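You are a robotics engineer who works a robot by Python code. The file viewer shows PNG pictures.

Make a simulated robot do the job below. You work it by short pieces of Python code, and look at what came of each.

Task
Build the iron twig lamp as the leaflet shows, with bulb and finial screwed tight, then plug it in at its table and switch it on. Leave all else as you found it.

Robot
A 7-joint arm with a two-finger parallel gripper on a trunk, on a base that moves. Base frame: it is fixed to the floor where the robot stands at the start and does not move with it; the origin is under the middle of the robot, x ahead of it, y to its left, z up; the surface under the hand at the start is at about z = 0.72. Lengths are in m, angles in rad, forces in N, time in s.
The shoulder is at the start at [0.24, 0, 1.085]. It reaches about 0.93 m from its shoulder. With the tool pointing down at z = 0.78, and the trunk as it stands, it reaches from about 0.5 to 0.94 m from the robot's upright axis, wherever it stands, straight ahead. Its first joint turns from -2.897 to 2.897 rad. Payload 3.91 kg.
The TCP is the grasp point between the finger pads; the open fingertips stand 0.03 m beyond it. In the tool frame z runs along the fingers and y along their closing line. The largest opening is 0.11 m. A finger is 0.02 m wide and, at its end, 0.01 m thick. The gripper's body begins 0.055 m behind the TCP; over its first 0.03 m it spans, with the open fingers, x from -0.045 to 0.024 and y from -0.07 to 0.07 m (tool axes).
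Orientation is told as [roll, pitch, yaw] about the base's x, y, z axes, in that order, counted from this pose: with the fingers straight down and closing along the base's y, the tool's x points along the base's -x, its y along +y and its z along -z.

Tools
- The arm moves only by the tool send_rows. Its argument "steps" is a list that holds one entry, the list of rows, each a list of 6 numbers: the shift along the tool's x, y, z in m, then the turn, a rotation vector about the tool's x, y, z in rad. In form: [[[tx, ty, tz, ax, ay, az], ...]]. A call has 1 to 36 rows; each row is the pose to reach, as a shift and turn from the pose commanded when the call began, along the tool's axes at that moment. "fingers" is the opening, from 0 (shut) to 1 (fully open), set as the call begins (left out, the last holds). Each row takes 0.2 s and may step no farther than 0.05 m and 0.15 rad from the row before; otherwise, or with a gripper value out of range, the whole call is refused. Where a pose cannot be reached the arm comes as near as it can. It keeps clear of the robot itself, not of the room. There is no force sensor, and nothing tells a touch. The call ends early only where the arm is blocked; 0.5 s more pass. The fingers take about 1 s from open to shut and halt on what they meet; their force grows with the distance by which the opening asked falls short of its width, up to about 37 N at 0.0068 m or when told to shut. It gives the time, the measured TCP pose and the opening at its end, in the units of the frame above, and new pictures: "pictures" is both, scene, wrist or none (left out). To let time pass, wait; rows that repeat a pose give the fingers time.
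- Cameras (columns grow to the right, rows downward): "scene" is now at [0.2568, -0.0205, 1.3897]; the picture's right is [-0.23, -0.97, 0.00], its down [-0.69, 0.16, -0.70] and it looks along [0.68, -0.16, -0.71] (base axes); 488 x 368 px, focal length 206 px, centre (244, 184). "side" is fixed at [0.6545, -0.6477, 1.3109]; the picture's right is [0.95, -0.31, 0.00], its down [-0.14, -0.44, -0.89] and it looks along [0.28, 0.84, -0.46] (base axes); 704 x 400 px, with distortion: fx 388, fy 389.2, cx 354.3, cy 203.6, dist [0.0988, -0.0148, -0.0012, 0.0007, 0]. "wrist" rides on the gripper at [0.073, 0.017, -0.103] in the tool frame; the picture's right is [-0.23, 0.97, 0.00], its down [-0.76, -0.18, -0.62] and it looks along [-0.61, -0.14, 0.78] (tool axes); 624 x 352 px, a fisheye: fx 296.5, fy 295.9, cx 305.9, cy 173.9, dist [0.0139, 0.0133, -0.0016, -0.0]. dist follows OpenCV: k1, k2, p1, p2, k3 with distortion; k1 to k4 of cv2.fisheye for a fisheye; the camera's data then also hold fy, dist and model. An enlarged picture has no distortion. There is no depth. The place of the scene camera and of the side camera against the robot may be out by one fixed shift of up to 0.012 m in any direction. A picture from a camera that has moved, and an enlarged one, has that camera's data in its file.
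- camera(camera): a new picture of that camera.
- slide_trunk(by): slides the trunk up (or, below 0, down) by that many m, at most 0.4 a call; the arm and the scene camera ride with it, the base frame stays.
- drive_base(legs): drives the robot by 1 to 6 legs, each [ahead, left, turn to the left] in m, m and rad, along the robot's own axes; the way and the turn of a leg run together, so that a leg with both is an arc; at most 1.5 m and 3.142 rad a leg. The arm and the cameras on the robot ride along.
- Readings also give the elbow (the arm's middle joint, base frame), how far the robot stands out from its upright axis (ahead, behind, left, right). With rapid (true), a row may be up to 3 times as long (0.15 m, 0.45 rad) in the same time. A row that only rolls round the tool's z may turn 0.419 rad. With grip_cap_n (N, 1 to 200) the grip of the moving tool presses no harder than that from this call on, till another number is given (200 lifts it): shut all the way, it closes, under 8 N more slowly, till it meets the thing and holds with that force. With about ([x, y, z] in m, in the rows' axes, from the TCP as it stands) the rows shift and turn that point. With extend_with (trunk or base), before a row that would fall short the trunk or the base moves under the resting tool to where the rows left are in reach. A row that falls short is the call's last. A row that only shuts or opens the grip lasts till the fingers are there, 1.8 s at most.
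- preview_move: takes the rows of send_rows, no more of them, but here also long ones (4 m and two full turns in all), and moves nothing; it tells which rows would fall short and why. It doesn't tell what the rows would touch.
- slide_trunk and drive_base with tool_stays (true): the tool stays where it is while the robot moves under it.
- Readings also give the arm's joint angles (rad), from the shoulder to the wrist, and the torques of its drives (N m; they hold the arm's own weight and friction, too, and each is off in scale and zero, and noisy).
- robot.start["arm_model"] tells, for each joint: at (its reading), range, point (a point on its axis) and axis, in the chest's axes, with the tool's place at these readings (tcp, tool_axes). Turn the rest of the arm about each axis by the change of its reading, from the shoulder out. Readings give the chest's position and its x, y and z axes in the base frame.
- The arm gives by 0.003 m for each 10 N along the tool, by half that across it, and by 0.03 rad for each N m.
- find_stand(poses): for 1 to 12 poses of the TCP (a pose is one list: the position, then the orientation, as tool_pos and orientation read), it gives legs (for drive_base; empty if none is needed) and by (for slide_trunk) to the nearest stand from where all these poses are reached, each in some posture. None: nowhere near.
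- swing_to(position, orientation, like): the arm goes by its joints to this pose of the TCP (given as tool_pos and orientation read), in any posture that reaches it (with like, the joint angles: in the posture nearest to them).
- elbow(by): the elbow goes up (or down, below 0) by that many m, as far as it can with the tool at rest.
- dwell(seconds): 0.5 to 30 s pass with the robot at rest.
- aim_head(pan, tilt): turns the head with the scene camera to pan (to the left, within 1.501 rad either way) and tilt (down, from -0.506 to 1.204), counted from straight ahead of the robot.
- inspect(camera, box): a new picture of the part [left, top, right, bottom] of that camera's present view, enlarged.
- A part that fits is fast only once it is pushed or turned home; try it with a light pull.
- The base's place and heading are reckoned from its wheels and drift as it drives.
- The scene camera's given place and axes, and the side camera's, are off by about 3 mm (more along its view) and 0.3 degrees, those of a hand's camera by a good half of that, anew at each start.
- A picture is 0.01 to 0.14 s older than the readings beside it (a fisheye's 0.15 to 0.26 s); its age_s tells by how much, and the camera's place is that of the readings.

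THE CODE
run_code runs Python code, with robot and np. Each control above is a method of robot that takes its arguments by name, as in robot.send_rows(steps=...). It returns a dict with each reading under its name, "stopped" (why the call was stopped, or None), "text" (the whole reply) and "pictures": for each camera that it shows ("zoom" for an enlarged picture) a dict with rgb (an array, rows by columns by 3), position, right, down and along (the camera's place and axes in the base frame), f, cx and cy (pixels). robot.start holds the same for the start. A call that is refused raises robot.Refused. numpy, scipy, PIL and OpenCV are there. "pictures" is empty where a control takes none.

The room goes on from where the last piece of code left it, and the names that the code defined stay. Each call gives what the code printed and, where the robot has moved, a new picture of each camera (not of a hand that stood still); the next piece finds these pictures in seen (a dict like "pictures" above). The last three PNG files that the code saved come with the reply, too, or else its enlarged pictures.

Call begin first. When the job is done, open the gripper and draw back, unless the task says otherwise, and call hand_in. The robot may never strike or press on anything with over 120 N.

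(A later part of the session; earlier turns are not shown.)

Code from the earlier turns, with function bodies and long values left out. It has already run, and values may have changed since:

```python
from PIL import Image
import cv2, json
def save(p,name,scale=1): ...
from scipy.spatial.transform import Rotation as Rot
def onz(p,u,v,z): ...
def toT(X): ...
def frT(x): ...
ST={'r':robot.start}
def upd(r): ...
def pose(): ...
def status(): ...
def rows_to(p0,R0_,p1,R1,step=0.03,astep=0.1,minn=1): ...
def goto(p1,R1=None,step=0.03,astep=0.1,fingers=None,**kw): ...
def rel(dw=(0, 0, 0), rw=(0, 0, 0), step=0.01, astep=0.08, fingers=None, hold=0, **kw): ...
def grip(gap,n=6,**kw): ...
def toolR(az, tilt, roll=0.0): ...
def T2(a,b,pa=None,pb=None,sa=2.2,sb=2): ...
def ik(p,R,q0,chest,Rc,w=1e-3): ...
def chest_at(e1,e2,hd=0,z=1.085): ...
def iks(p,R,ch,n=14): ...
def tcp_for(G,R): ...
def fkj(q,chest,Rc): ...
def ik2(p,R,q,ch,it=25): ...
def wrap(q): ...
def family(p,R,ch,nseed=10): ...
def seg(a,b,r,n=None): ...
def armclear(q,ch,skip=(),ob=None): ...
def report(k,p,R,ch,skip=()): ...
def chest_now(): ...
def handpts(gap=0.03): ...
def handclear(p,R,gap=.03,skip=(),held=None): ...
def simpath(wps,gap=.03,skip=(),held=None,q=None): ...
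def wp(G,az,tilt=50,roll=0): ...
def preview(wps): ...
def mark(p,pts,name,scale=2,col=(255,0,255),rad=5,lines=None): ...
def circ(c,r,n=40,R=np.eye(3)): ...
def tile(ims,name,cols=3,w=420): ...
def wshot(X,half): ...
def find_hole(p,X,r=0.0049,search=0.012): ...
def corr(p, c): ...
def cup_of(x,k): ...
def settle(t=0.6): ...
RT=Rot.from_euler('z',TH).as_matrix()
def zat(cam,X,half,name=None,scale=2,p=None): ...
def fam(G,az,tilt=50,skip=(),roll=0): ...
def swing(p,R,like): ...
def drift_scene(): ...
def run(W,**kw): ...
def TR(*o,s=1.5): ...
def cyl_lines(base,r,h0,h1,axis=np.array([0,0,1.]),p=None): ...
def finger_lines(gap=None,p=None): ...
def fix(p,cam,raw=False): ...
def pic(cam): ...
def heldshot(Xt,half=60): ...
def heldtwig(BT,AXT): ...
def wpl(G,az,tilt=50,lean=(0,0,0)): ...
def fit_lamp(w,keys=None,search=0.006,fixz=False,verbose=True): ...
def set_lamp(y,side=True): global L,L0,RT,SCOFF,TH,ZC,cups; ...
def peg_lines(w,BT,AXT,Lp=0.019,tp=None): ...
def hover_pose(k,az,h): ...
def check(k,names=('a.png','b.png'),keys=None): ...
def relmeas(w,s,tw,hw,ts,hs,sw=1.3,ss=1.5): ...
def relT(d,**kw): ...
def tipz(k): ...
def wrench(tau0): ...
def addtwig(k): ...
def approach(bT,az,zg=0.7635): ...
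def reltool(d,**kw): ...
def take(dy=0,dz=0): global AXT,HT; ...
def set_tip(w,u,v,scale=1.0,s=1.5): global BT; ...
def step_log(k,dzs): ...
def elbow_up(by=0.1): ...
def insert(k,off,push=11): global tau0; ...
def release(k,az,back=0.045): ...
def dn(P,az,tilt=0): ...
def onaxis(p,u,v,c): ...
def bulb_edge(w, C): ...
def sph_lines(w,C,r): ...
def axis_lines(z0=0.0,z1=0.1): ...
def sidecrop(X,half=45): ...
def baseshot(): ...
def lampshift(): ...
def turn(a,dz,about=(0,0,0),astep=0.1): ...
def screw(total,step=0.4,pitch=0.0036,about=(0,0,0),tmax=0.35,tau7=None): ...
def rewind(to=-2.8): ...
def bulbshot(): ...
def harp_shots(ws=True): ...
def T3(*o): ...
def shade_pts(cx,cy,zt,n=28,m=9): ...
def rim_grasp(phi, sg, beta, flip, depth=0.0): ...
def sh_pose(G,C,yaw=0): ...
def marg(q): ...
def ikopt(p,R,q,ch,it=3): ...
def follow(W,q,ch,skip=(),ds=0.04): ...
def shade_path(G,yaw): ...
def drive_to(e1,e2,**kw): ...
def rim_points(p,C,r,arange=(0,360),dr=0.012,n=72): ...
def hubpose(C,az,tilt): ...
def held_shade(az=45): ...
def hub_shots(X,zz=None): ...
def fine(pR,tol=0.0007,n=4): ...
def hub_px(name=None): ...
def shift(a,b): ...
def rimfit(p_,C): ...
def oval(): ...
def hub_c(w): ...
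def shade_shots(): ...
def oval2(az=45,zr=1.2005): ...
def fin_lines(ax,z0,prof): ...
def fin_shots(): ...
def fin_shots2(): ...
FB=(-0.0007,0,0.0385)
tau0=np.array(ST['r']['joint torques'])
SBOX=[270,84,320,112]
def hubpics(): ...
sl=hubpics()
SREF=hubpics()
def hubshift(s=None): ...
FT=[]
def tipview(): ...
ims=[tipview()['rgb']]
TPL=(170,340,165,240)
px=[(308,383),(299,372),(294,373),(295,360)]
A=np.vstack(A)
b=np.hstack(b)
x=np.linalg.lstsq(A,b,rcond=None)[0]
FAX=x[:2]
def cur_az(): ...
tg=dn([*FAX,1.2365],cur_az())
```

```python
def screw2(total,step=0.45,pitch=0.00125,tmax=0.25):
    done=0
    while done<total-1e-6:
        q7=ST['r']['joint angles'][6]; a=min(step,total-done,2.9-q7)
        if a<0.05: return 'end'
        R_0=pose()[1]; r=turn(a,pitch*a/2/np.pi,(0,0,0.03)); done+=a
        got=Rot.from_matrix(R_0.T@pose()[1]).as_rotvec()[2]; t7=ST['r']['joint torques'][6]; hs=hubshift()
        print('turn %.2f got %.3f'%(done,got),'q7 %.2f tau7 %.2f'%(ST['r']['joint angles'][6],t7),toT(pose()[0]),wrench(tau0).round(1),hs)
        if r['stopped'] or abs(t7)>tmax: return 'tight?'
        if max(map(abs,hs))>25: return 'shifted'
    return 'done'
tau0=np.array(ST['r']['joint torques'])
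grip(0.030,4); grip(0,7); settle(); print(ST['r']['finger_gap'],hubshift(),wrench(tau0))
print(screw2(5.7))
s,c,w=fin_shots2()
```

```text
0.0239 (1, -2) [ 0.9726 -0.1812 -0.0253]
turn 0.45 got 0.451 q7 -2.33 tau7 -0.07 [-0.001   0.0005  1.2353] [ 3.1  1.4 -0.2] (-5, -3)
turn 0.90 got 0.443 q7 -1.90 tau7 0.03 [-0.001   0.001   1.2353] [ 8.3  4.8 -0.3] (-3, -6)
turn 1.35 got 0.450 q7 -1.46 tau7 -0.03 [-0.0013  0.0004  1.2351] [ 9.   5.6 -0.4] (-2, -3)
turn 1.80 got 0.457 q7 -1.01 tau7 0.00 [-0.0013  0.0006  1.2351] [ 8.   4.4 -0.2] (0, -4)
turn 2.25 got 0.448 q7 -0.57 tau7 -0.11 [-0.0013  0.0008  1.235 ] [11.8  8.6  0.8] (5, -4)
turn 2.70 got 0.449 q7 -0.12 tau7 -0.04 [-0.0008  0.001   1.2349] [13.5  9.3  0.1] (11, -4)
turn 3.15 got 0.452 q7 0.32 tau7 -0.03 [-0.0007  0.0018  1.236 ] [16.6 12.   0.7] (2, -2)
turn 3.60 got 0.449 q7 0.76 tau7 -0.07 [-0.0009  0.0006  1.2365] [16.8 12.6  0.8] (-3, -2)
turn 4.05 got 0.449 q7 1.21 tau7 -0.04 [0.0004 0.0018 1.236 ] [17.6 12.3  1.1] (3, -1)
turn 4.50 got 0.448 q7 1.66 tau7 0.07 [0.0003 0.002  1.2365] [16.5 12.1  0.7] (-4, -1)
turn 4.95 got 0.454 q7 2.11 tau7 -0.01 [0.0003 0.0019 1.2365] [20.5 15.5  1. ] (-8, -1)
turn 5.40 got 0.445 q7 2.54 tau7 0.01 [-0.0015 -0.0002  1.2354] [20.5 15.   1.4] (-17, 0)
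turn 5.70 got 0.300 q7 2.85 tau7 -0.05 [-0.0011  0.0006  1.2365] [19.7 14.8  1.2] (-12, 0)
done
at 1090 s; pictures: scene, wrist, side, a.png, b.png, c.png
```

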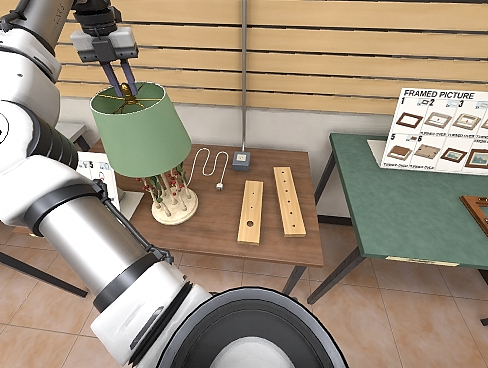

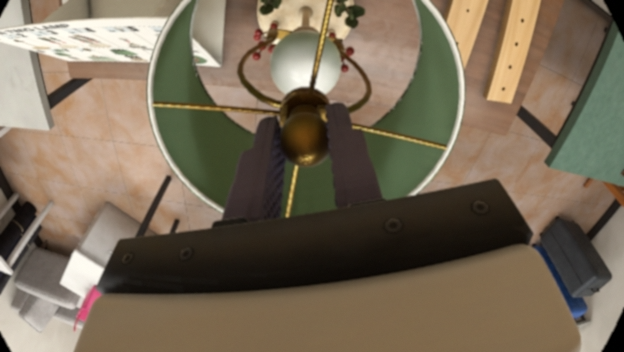

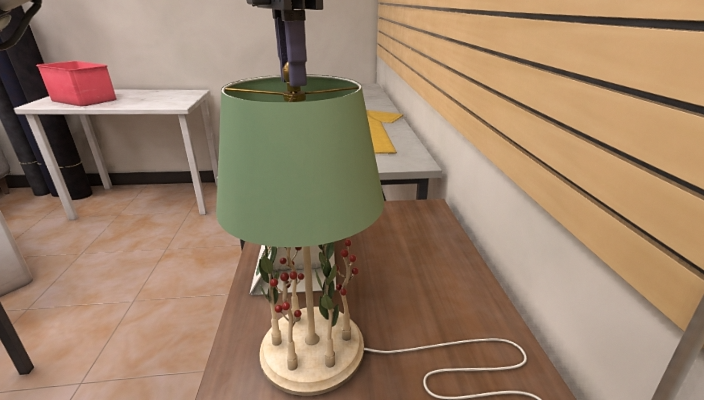

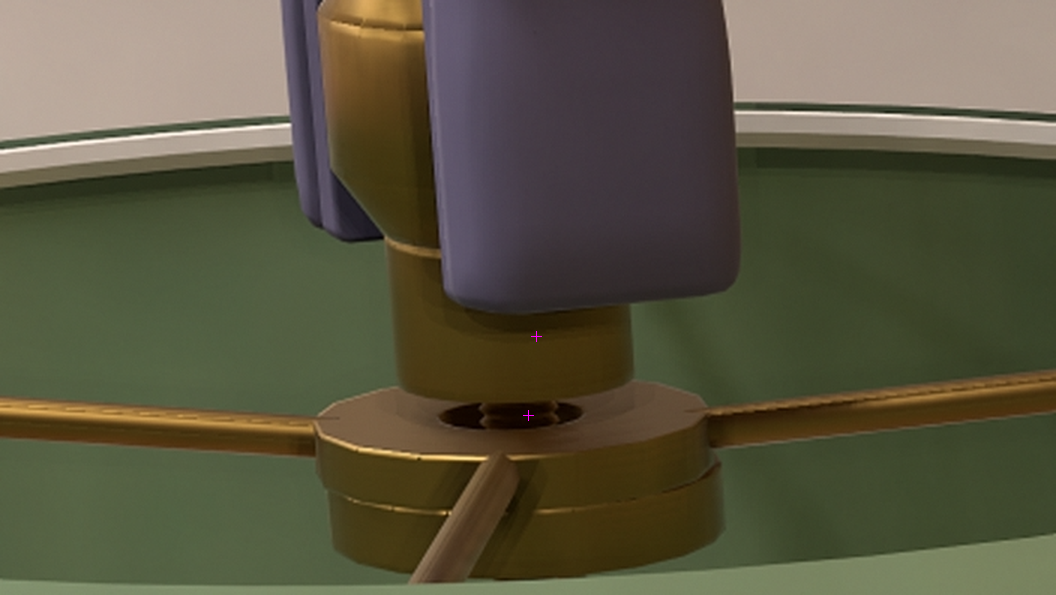

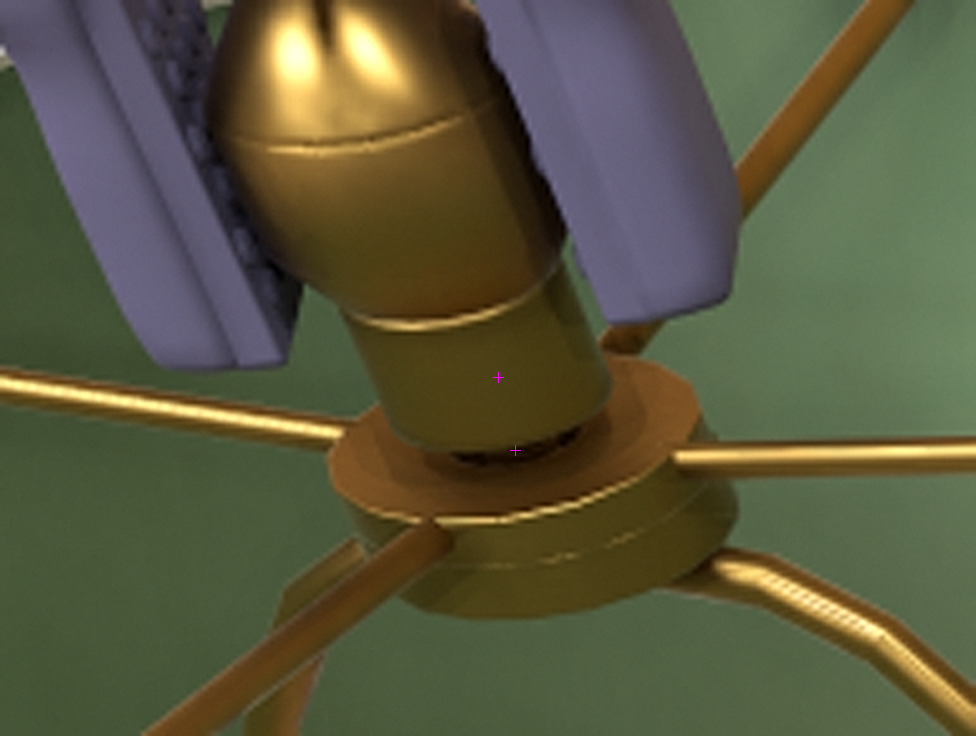

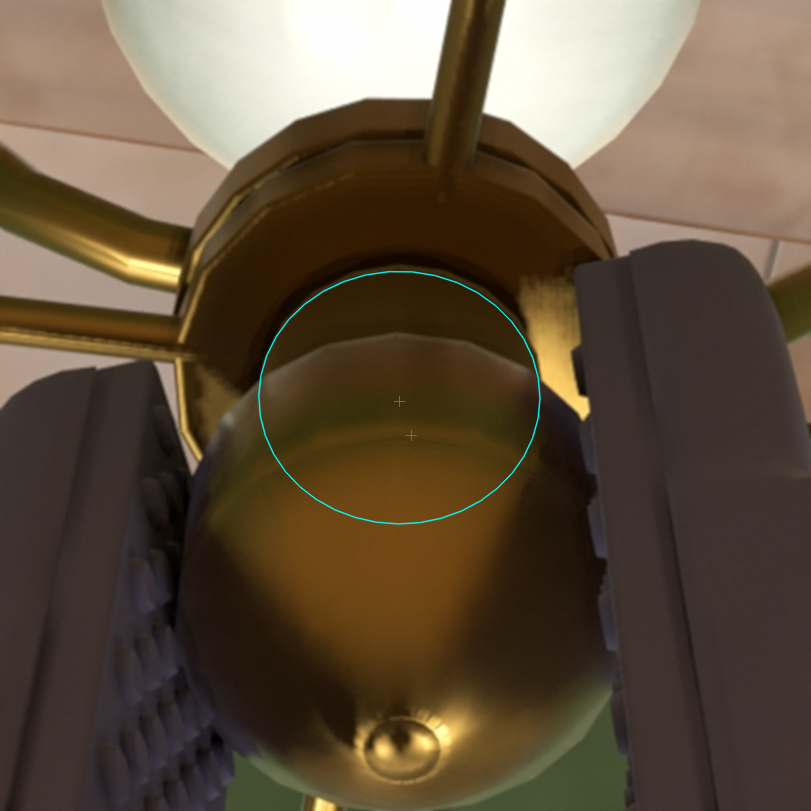

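```python
def regrip(z,q7=-2.8):
    global tau0
    grip(0.04,6); rewind(q7)
    tg=dn([*FAX,z],cur_az()); goto(*tg,step=0.003); settle(); fine(tg,tol=0.0006,n=3); status(); print('free',hubshift())
    tau0=np.array(ST['r']['joint torques'])
    grip(0.030,4); grip(0,7); settle(); print(ST['r']['finger_gap'],hubshift(),wrench(tau0))
status()
regrip(1.2355)
res=screw2(5.7,pitch=0.00106); print(res)
s,c,w=fin_shots2()
```

```text
t 1090.3 T [-0.0011  0.0006  1.2365] z_tool(T) [ 0.0035 -0.0007 -1.    ] x_tool(T) [0.9256 0.3785 0.003 ] gap 0.0239 
 q [-1.127, 1.922, 1.309, 0.963, -1.728, -1.974, 2.85] tau [0.27, 19.89, -6.79, -0.91, -0.11, 0.09, -0.05] elbowT [-0.3253 -0.0653  1.2963] chest z 1.1608
fine err [-0.0006  0.0001  0.0002]
t 1101.2 T [-0.0005  0.0009  1.2353] z_tool(T) [ 0.0034  0.0012 -1.    ] x_tool(T) [ 0.9684 -0.2494  0.003 ] gap 0.0405 
 q [-1.15, 2.112, 1.669, 0.977, -2.075, -1.789, -2.733] tau [-0.09, 18.87, -6.66, -3.88, -0.06, 0.01, 0.01] elbowT [-0.3394 -0.0848  1.3446] chest z 1.1621
free (1, -1)
0.0234 (-3, 0) [ 1.9307  1.3067 -0.3021]
turn 0.45 got 0.448 q7 -2.30 tau7 0.00 [-0.0004  0.001   1.2353] [3.5 2.8 0. ] (-4, 0)
turn 0.90 got 0.450 q7 -1.86 tau7 -0.06 [-0.0007  0.001   1.2354] [ 6.5  4.3 -2.2] (-11, 0)
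turn 1.35 got 0.446 q7 -1.42 tau7 0.00 [-0.0003  0.0012  1.2352] [4.  3.4 0.3] (-14, 1)
turn 1.80 got 0.452 q7 -0.97 tau7 -0.04 [-0.0011 -0.0004  1.2353] [10.5  7.5  0.3] (-14, 1)
turn 2.25 got 0.454 q7 -0.53 tau7 0.01 [-0.0003 -0.0005  1.2362] [10.3  8.4  0.3] (-20, 2)
turn 2.70 got 0.448 q7 -0.09 tau7 -0.04 [-0.0008  0.0014  1.2341] [14.2 10.   0.7] (-25, 1)
turn 3.15 got 0.446 q7 0.35 tau7 -0.04 [-0.0002  0.0011  1.234 ] [10.2  8.3  0.1] (-19, 0)
turn 3.60 got 0.455 q7 0.81 tau7 -0.06 [-0.0009  0.0009  1.2339] [14.1 10.2  0.1] (-23, 0)
turn 4.05 got 0.443 q7 1.25 tau7 -0.06 [-0.0014  0.0012  1.2348] [15.7 11.8 -1.8] (-13, -2)
turn 4.50 got 0.455 q7 1.70 tau7 -0.08 [-0.001   0.0012  1.2346] [18.9 13.7  1.3] (-6, -1)
turn 4.95 got 0.451 q7 2.15 tau7 -0.09 [-0.0021  0.0005  1.2351] [19.3 13.6  1.7] (-11, -1)
turn 5.40 got 0.450 q7 2.60 tau7 0.03 [-0.0018  0.0008  1.235 ] [21.  15.9  1.3] (-3, -1)
turn 5.70 got 0.294 q7 2.88 tau7 -0.01 [-0.0017  0.0001  1.2351] [20.6 16.   1.4] (0, 0)
done
at 1129 s; pictures: scene, wrist, side, a.png, b.png, c.png
```

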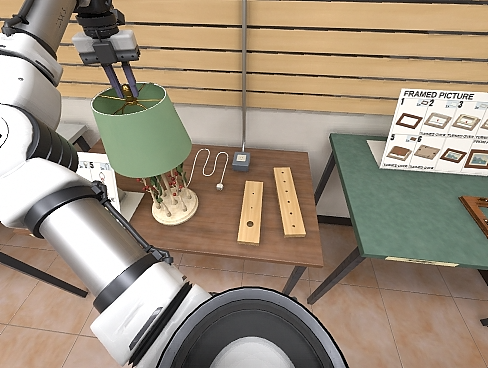

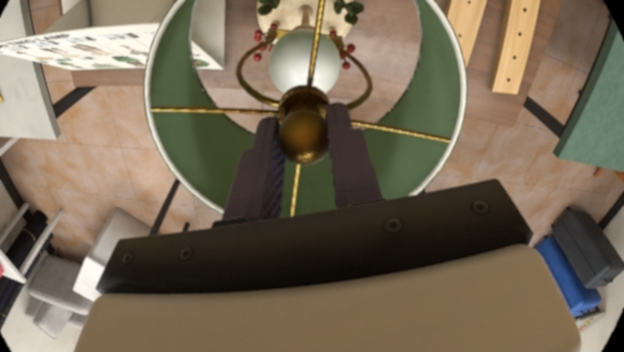

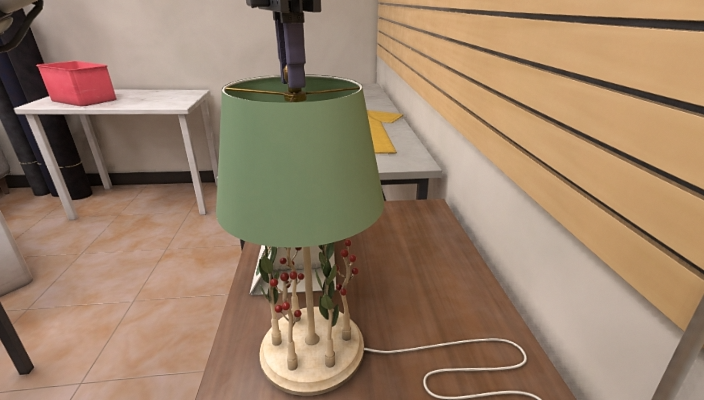

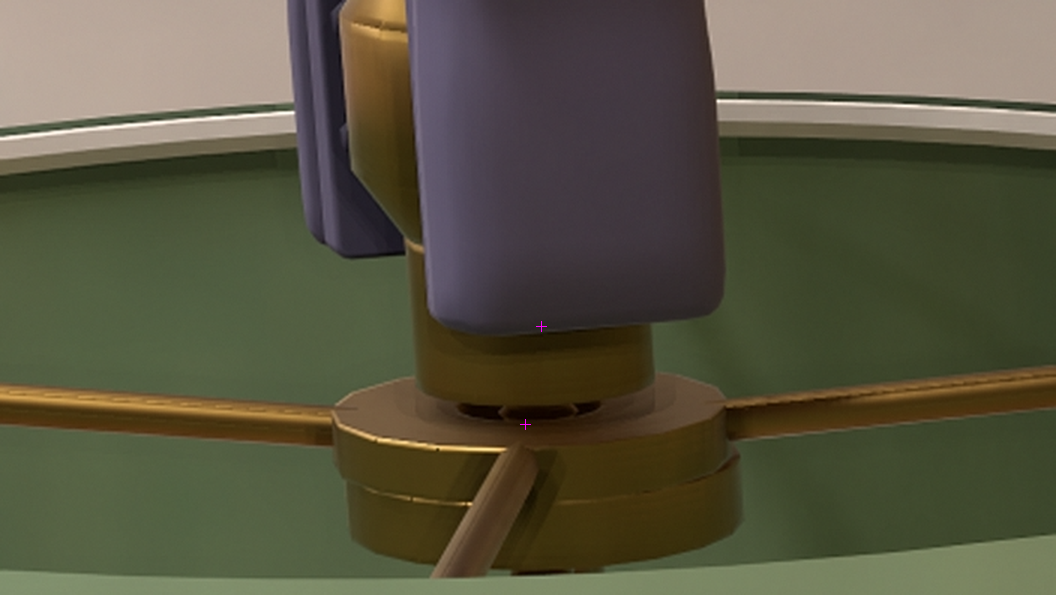

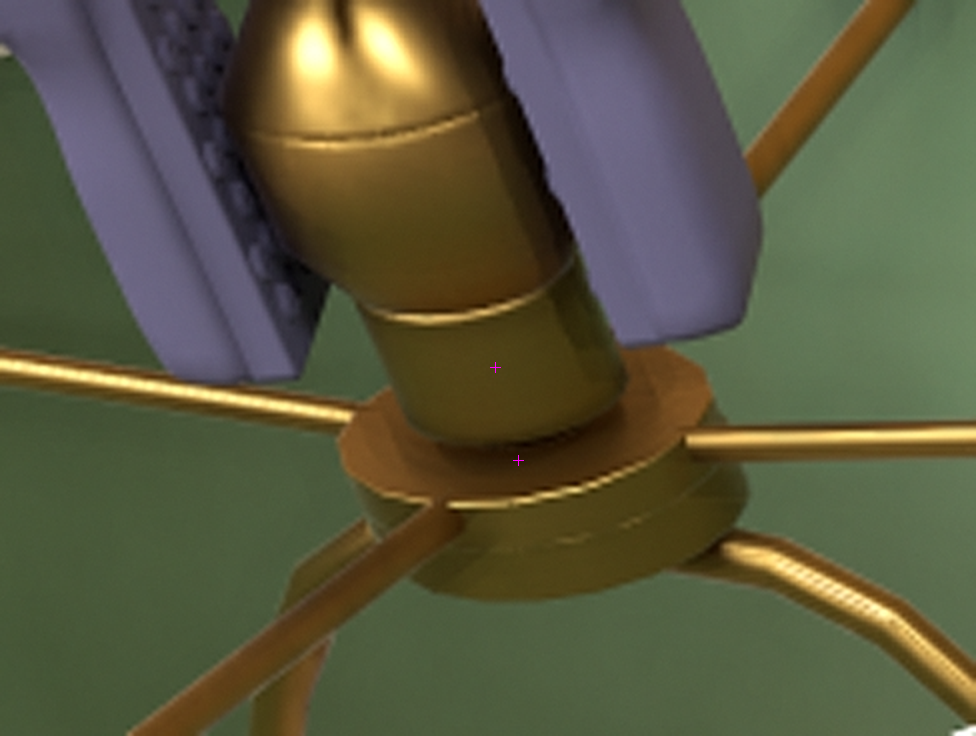

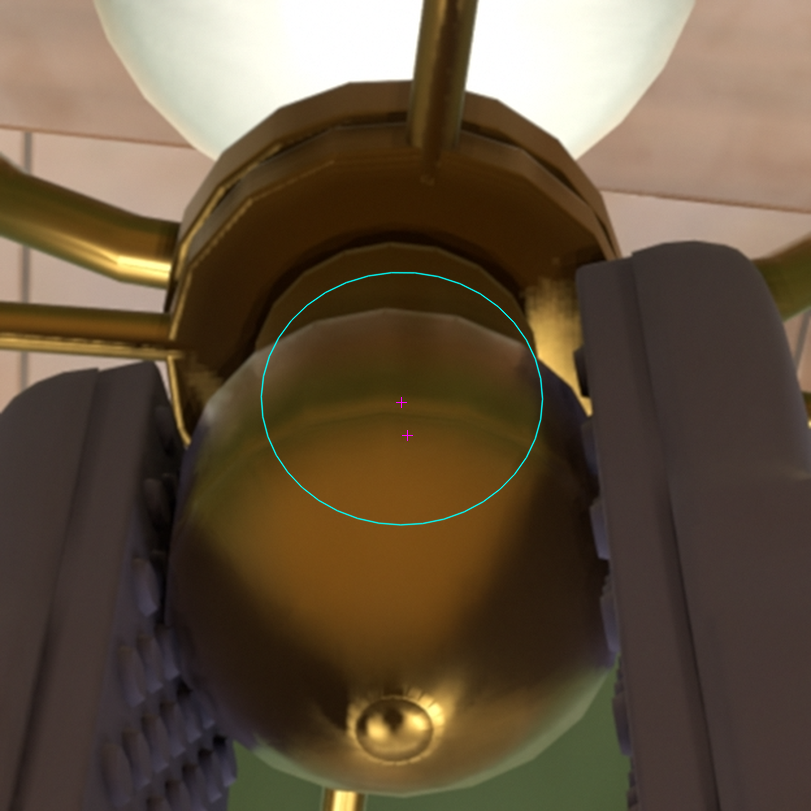

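```python
def fin_off(ztip):
    p,R=pose(); w=zat('wrist',p+R@np.array([0,0,0.006]),40); g=cv2.GaussianBlur(w['rgb'],(5,5),0).astype(int)
    m=((g[...,0]-g[...,1])>-3).astype(np.uint8); m=cv2.morphologyEx(m,cv2.MORPH_OPEN,cv2.getStructuringElement(cv2.MORPH_ELLIPSE,(61,61)))
    n,lab=cv2.connectedComponents(m); m=lab==lab[300,310]
    ys,xs=np.nonzero(m[:, 90:540]); yb=ys.max(); row=np.nonzero(m[yb-50,90:540])[0]+90; u=(row.min()+row.max())/2
    P=onz(w,u,yb-58,ztip); return R.T@(P-p),(u,yb)
def regrip(z,q7=-2.8):
    global tau0
    grip(0.04,6); rewind(q7)
    tg=dn([*FAX,z],cur_az()); goto(*tg,step=0.003); settle()
    for i in range(4):
        o,uv=fin_off(z-0.002); print('off',o,uv)
        if np.hypot(o[0],o[1])<0.0005 or np.hypot(o[0],o[1])>0.004: break
        reltool([o[0]*.8,o[1]*.8,0]); settle()
    status(); print('free',hubshift())
    tau0=np.array(ST['r']['joint torques'])
    grip(0.030,4); grip(0,7); settle(); print(ST['r']['finger_gap'],hubshift(),wrench(tau0))
regrip(1.2345)
res=screw2(5.7,pitch=0.00106); print(res)
s,c,w=fin_shots2()
```

```text
off [-0.0006 -0.0006  0.0024] (np.float64(304.5), np.int64(420))
off [-0.0002  0.0003  0.0023] (np.float64(317.0), np.int64(412))
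t 1138.8 T [-0.0006  0.001   1.2348] z_tool(T) [-0.0023 -0.0046 -1.    ] x_tool(T) [ 0.9656 -0.26   -0.001 ] gap 0.0406 
 q [-1.143, 2.105, 1.667, 0.965, -2.07, -1.796, -2.717] tau [0.02, 18.85, -6.56, -3.38, 0.0, 0.1, 0.06] elbowT [-0.3365 -0.0852  1.344 ] chest z 1.1637
free (1, 0)
0.0236 (1, 0) [ 0.8939 -0.0828 -0.942 ]
turn 0.45 got 0.453 q7 -2.28 tau7 -0.02 [-0.0009  0.0014  1.2343] [ 2.   1.2 -0.2] (-7, 0)
turn 0.90 got 0.447 q7 -1.84 tau7 -0.07 [-0.0006  0.0018  1.2343] [ 3.   1.9 -1.1] (-6, -1)
turn 1.35 got 0.445 q7 -1.40 tau7 -0.06 [0.0004 0.0012 1.2338] [ 3.4  2.  -0.4] (-5, 0)
turn 1.80 got 0.457 q7 -0.96 tau7 -0.04 [-0.0014  0.0009  1.2334] [4.6 4.1 0.1] (-15, -1)
turn 2.25 got 0.450 q7 -0.51 tau7 -0.06 [-0.001   0.0009  1.2333] [7.1 4.9 0.4] (-13, -1)
turn 2.70 got 0.442 q7 -0.08 tau7 -0.07 [-0.0013  0.001   1.2356] [ 9.9  7.3 -0. ] (-20, 0)
turn 3.15 got 0.458 q7 0.38 tau7 -0.03 [-0.001   0.0016  1.2354] [ 9.9  6.8 -0.2] (-18, -1)
turn 3.60 got 0.446 q7 0.82 tau7 -0.05 [-0.001   0.0015  1.2354] [14.8  9.6  0.9] (-18, -1)
turn 4.05 got 0.446 q7 1.26 tau7 -0.07 [-0.      0.0007  1.2338] [15.5 10.7 -0.1] (-8, -2)
turn 4.50 got 0.458 q7 1.72 tau7 -0.06 [-0.0002  0.0007  1.2337] [15.5 10.1  0.1] (-8, -2)
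turn 4.95 got 0.442 q7 2.16 tau7 -0.05 [-0.0001  0.0008  1.2336] [16.3 11.3  0.1] (-5, -2)
turn 5.40 got 0.457 q7 2.61 tau7 -0.06 [-0.0017  0.0017  1.2339] [16.8 12.   1. ] (-9, -1)
turn 5.69 got 0.285 q7 2.89 tau7 -0.07 [-0.0018  0.0018  1.2339] [18.9 12.7  0.9] (-9, -1)
end
at 1167 s; pictures: scene, wrist, side, a.png, b.png, c.png
```

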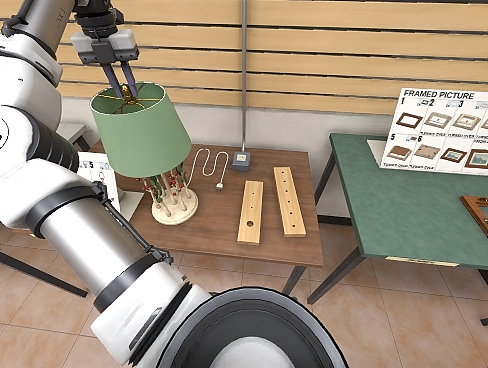

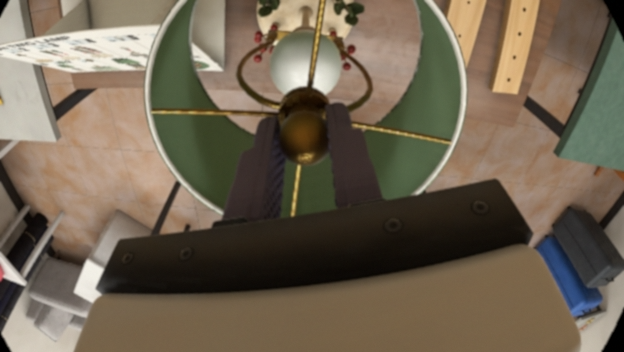

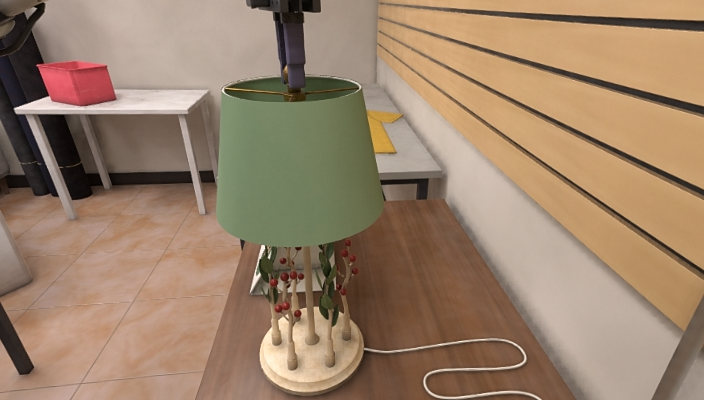

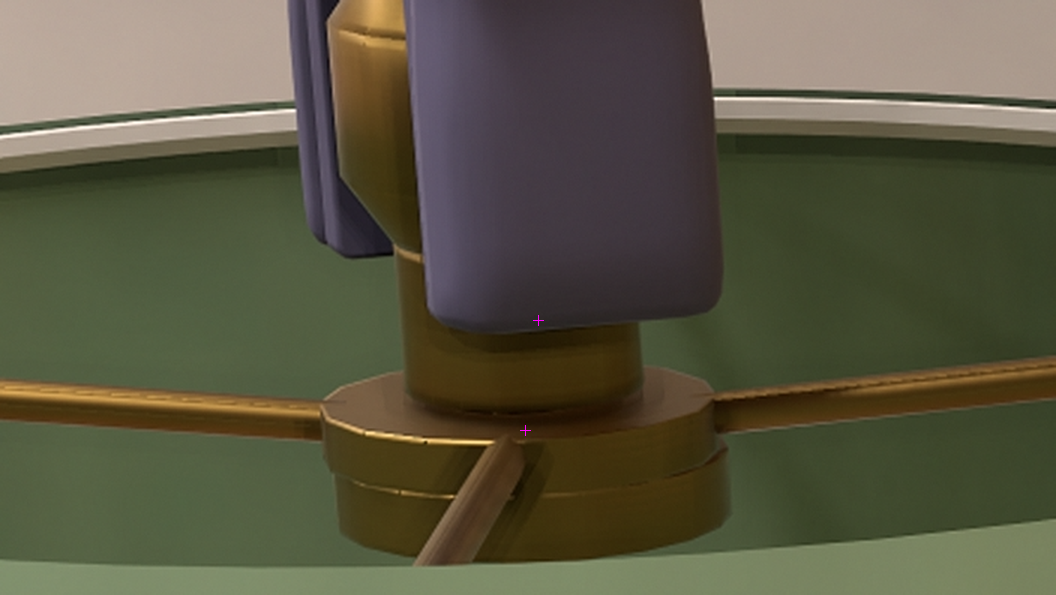

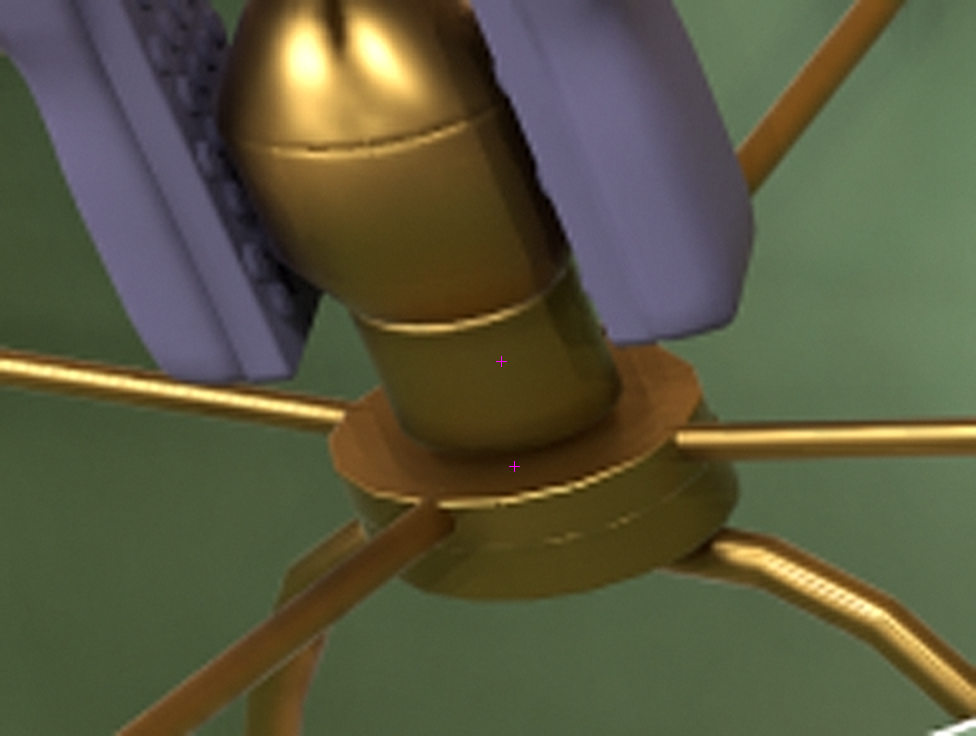

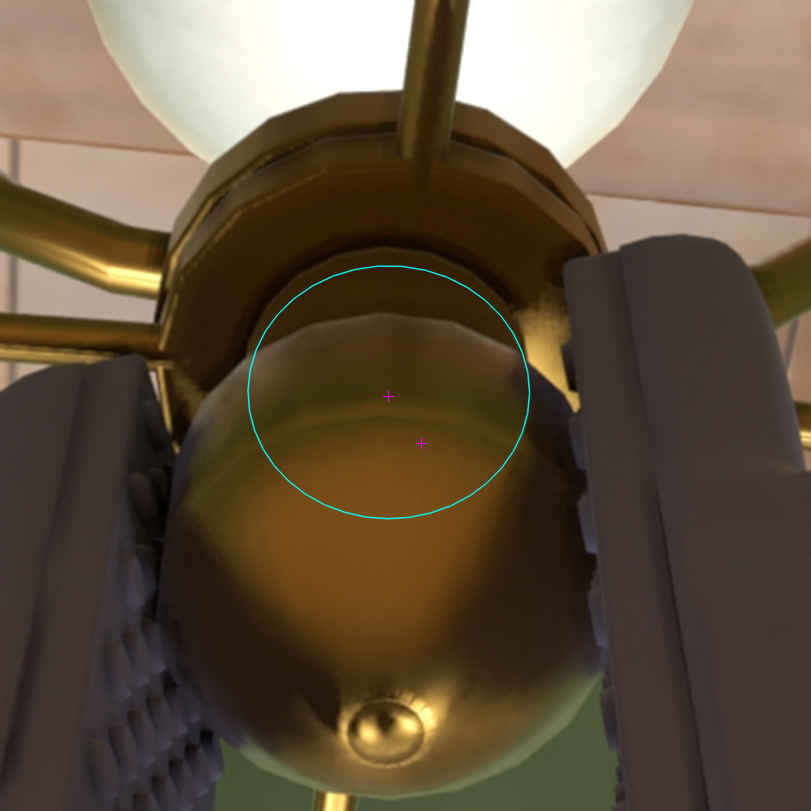

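```python
regrip(1.2335)
res=screw2(2.0,pitch=0.00106,tmax=0.2); print(res)
if res=='done': res=screw2(3.8,step=0.2,pitch=0.00106,tmax=0.2); print(res)
s,c,w=fin_shots2(); print(lampshift())
```

```text
off [ 0.0003 -0.001   0.0019] (np.float64(294.0), np.int64(414))
off [0.0001 0.0002 0.0017] (np.float64(314.5), np.int64(414))
t 1176.0 T [-0.0002  0.0021  1.2332] z_tool(T) [ 0.0005  0.0019 -1.    ] x_tool(T) [ 0.9682 -0.2503  0.    ] gap 0.0405 
 q [-1.148, 2.108, 1.674, 0.976, -2.073, -1.785, -2.731] tau [-0.19, 18.91, -6.46, -3.76, -0.06, 0.1, 0.01] elbowT [-0.3385 -0.0854  1.3443] chest z 1.1635
free (-2, -1)
0.0233 (-2, -1) [2.3426 1.0303 0.265 ]
turn 0.45 got 0.451 q7 -2.29 tau7 -0.05 [-0.0002  0.0019  1.2331] [ 3.2  2.7 -0.9] (-2, -1)
turn 0.90 got 0.452 q7 -1.85 tau7 -0.07 [ 0.0008 -0.0005  1.234 ] [ 4.1  3.2 -0.2] (-2, -1)
turn 1.35 got 0.447 q7 -1.41 tau7 -0.08 [-0.0009  0.002   1.2348] [8.3 6.1 0.2] (-8, -1)
turn 1.80 got 0.453 q7 -0.96 tau7 0.01 [0.0013 0.0026 1.2336] [6.4 5.6 3. ] (-2, -1)
turn 2.00 got 0.194 q7 -0.77 tau7 -0.01 [0.0009 0.0022 1.2336] [7.1 6.4 2.4] (-6, -1)
done
turn 0.20 got 0.205 q7 -0.57 tau7 -0.04 [-0.0007  0.0001  1.2334] [ 8.9  6.8 -0.4] (-7, 0)
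turn 0.40 got 0.195 q7 -0.38 tau7 -0.03 [-0.0003  0.0004  1.2333] [10.1  8.1  2.3] (-4, -1)
turn 0.60 got 0.203 q7 -0.18 tau7 -0.06 [-0.0003  0.0005  1.2333] [10.7  8.9  0. ] (-3, -1)
turn 0.80 got 0.198 q7 0.02 tau7 0.02 [-0.0009  0.0013  1.2324] [10.9  8.1  0.7] (-3, -1)
turn 1.00 got 0.202 q7 0.22 tau7 -0.08 [-0.0008  0.0009  1.2324] [14.   9.8  0.6] (-3, -1)
turn 1.20 got 0.203 q7 0.42 tau7 -0.04 [-0.0009  0.0012  1.2324] [13.9 10.4  0.6] (-4, -1)
turn 1.40 got 0.196 q7 0.61 tau7 -0.02 [-0.0013  0.0012  1.2323] [11.2  9.   3.3] (-7, -1)
turn 1.60 got 0.206 q7 0.81 tau7 -0.03 [-0.0012  0.0009  1.2324] [14.8 10.9  0.4] (-6, -1)
turn 1.80 got 0.193 q7 1.01 tau7 -0.02 [-0.0011  0.0011  1.2323] [17.2 12.7  0.2] (-5, -1)
turn 2.00 got 0.204 q7 1.21 tau7 -0.03 [-0.0013  0.0011  1.2322] [11.9 10.   0.5] (-7, -1)
turn 2.20 got 0.197 q7 1.41 tau7 -0.06 [-0.0008  0.0011  1.2322] [16.4 12.8  0.5] (-2, -1)
turn 2.40 got 0.200 q7 1.61 tau7 -0.07 [-0.0014  0.0009  1.2334] [17.5 12.5  1.1] (-8, -1)
turn 2.60 got 0.205 q7 1.81 tau7 0.01 [ 0.0006 -0.0002  1.2324] [15.6 11.5 -1.4] (0, -2)
turn 2.80 got 0.193 q7 2.01 tau7 -0.02 [-0.0006  0.002   1.2333] [19.4 13.9 -2.2] (-11, -8)
turn 3.00 got 0.197 q7 2.21 tau7 -0.05 [0.0008 0.001  1.2327] [17.9 13.5 -1.2] (-4, -9)
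turn 3.20 got 0.202 q7 2.41 tau7 -0.06 [0.0013 0.0012 1.2327] [23.2 16.6 -1.2] (-1, -11)
turn 3.40 got 0.201 q7 2.60 tau7 -0.02 [-0.0008  0.0013  1.2337] [20.3 14.3 -1.4] (-5, -8)
turn 3.60 got 0.199 q7 2.80 tau7 -0.06 [-0.0013  0.0013  1.2332] [19.6 13.7 -2.1] (-9, -3)
turn 3.70 got 0.100 q7 2.90 tau7 0.00 [-0.0007  0.0015  1.2335] [20.3 14.7 -0.6] (-5, -6)
end
[(0, 0), (0, 0), (0, 0)]
at 1213 s; pictures: scene, wrist, side, a.png, b.png, c.png
```

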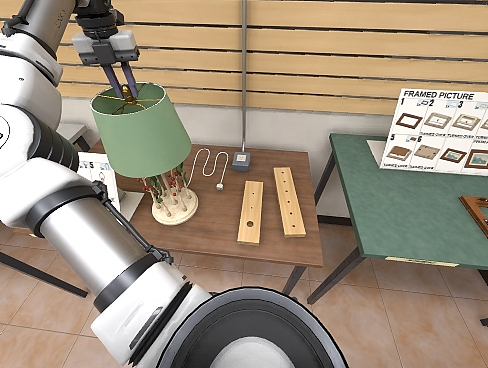

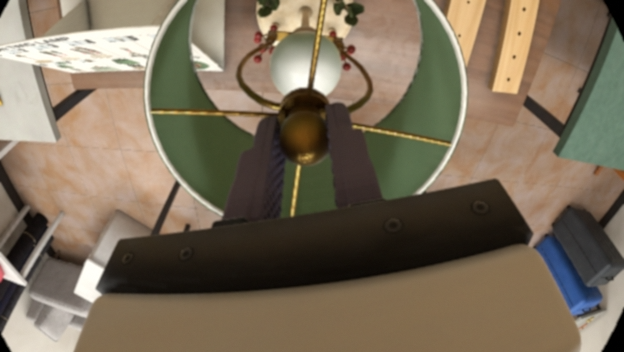

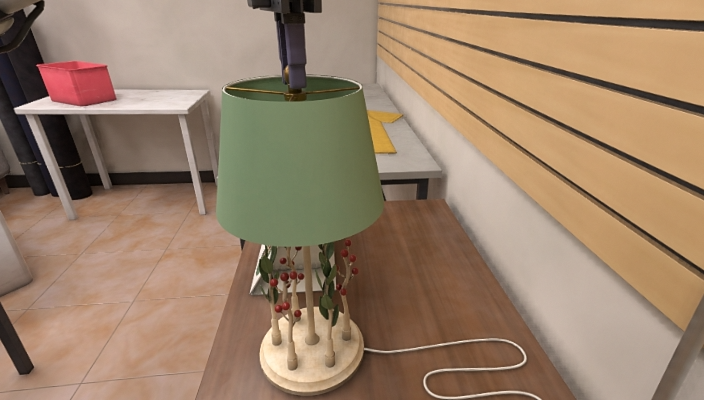

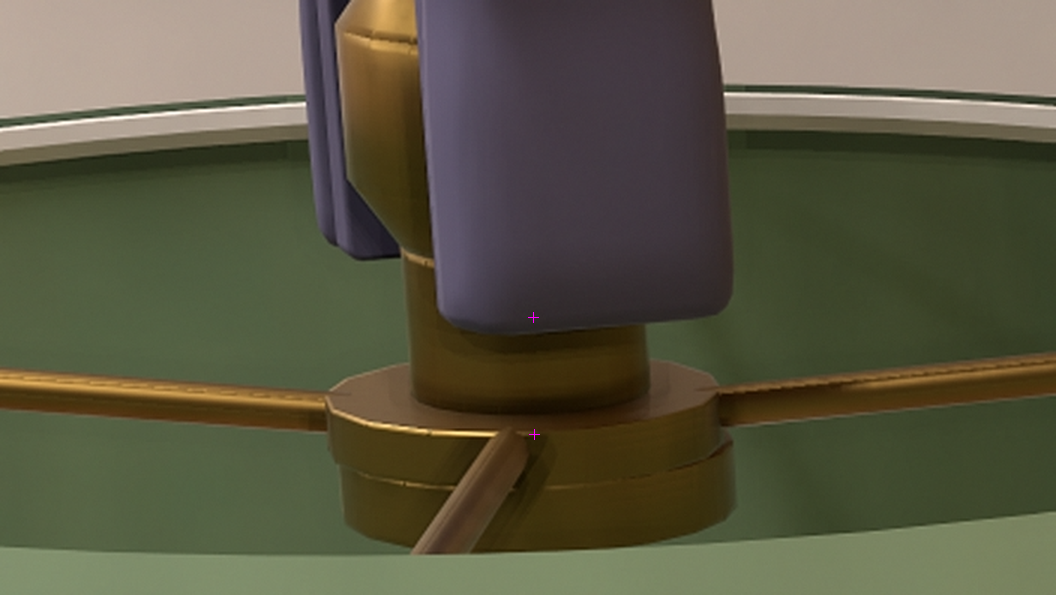

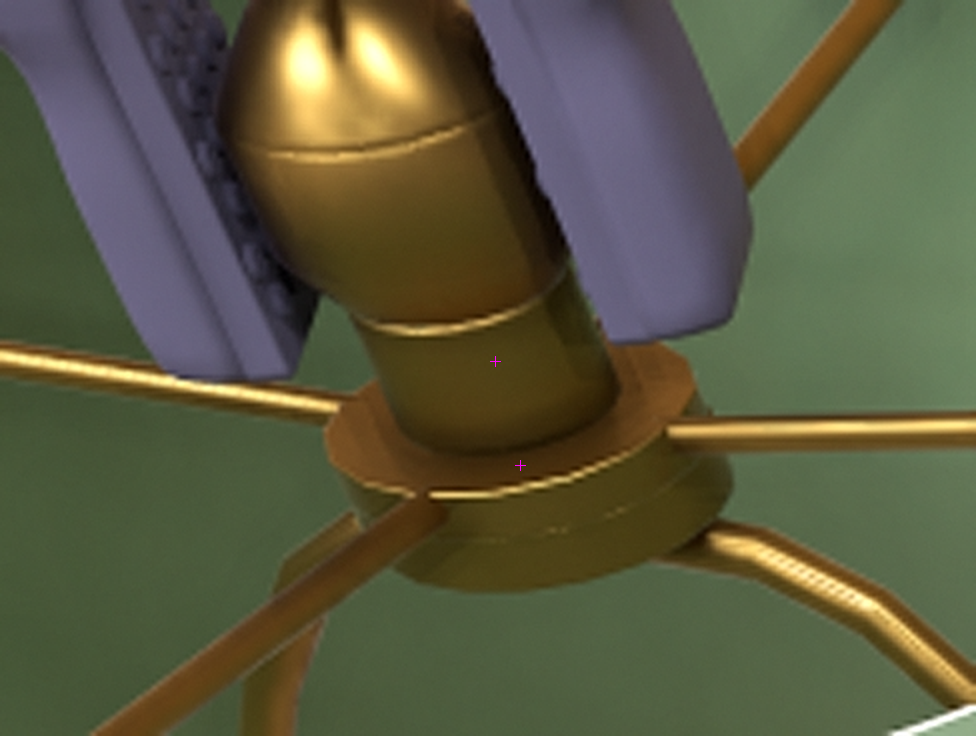

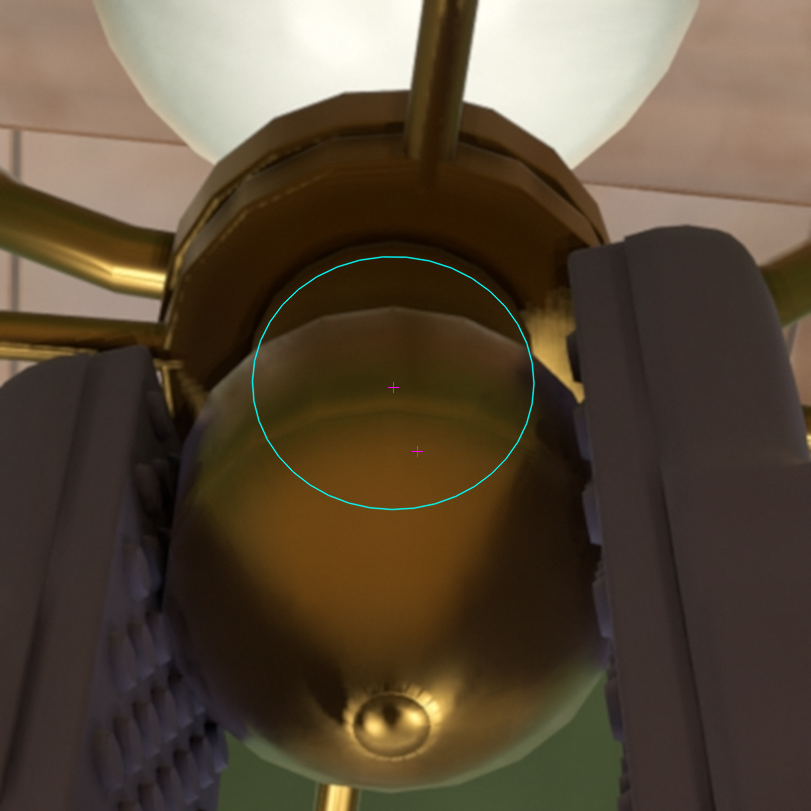

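```python
relT([0,0,-0.002]); print(wrench(tau0),hubshift())
regrip(1.2327)
relT([0,0,-0.0018]); print(wrench(tau0),hubshift())
res=screw2(3.0,step=0.15,pitch=0.00106,tmax=0.2); print(res)
s,c,w=fin_shots2(); print(lampshift())
```

```text
[18.4546 12.9198  2.8698] (-5, -2)
off [ 0.0006 -0.0002  0.0021] (np.float64(305.5), np.int64(405))
off [-0.0004  0.0008  0.0029] (np.float64(327.0), np.int64(407))
off [ 0.0008 -0.0003  0.0018] (np.float64(303.5), np.int64(405))
off [ 0.0008 -0.0002  0.0018] (np.float64(305.5), np.int64(405))
t 1229.2 T [-0.0005  0.001   1.2329] z_tool(T) [ 0.0004 -0.0063 -1.    ] x_tool(T) [ 0.9679 -0.2513  0.002 ] gap 0.0407 
 q [-1.147, 2.101, 1.665, 0.965, -2.07, -1.794, -2.724] tau [-0.21, 18.78, -6.97, -3.14, -0.08, 0.11, 0.04] elbowT [-0.339  -0.0838  1.3396] chest z 1.1638
free (-5, -2)
0.0234 (-3, -4) [-0.6601 -1.5681 -0.298 ]
[-3.6574 -3.3505  2.9841] (-5, -2)
turn 0.15 got 0.147 q7 -2.59 tau7 -0.01 [-0.0003  0.0005  1.2327] [-1.2  0.   2.8] (0, -2)
turn 0.30 got 0.151 q7 -2.44 tau7 0.04 [-0.0004  0.0006  1.2327] [-0.3  0.1  2.9] (-1, -2)
turn 0.45 got 0.151 q7 -2.29 tau7 0.04 [-0.0007  0.0006  1.2327] [-2.6 -0.9  3.6] (-4, -2)
turn 0.60 got 0.150 q7 -2.14 tau7 0.00 [-0.0006  0.0007  1.2327] [0.8 0.3 3.8] (-4, -2)
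turn 0.75 got 0.149 q7 -2.00 tau7 0.01 [-0.0005  0.0008  1.2326] [0.9 0.8 4. ] (-4, -2)
turn 0.90 got 0.152 q7 -1.85 tau7 0.05 [-0.0001  0.0009  1.2326] [-1.1 -0.2  4. ] (0, -2)
turn 1.05 got 0.151 q7 -1.70 tau7 0.04 [-0.0007  0.0008  1.2326] [0.7 1.5 3.4] (-6, -1)
turn 1.20 got 0.146 q7 -1.56 tau7 0.03 [-0.0006  0.0009  1.2325] [4.9 3.4 4.3] (-6, -2)
turn 1.35 got 0.153 q7 -1.41 tau7 -0.02 [-0.0001  0.0009  1.2325] [5.8 4.3 4.2] (-3, -2)
turn 1.50 got 0.146 q7 -1.26 tau7 0.00 [0.0001 0.0016 1.2337] [2.5 2.9 4.2] (2, -2)
turn 1.65 got 0.145 q7 -1.12 tau7 0.00 [-0.0006  0.0022  1.2327] [4.8 3.4 4.5] (-4, -2)
turn 1.80 got 0.161 q7 -0.97 tau7 0.06 [-0.0004  0.0022  1.2326] [6.2 4.6 4.1] (-3, -2)
turn 1.95 got 0.146 q7 -0.82 tau7 0.06 [-0.0002  0.0021  1.2326] [7.6 5.  2.5] (-2, -2)
turn 2.10 got 0.150 q7 -0.67 tau7 0.04 [0.0001 0.0021 1.233 ] [5.6 4.  3.1] (1, -2)
turn 2.25 got 0.150 q7 -0.53 tau7 -0.02 [0.0002 0.0012 1.2322] [7.1 5.1 2.7] (-7, -1)
turn 2.40 got 0.148 q7 -0.38 tau7 0.04 [-0.      0.0021  1.2319] [4.5 4.3 4.8] (-12, -1)
turn 2.55 got 0.152 q7 -0.23 tau7 0.01 [0.0004 0.0021 1.2319] [9.3 6.  2.9] (-9, -1)
turn 2.70 got 0.149 q7 -0.08 tau7 0.06 [0.0002 0.0014 1.2309] [9.3 6.4 2.7] (-6, -1)
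turn 2.85 got 0.154 q7 0.07 tau7 -0.02 [0.0004 0.0013 1.2309] [8.7 5.9 2.6] (-6, -1)
turn 3.00 got 0.147 q7 0.21 tau7 0.06 [0.0007 0.0013 1.2308] [8.6 6.3 3.2] (-3, -1)
done
[(0, 0), (0, 0), (0, 0)]
at 1260 s; pictures: scene, wrist, side, a.png, b.png, c.png
```

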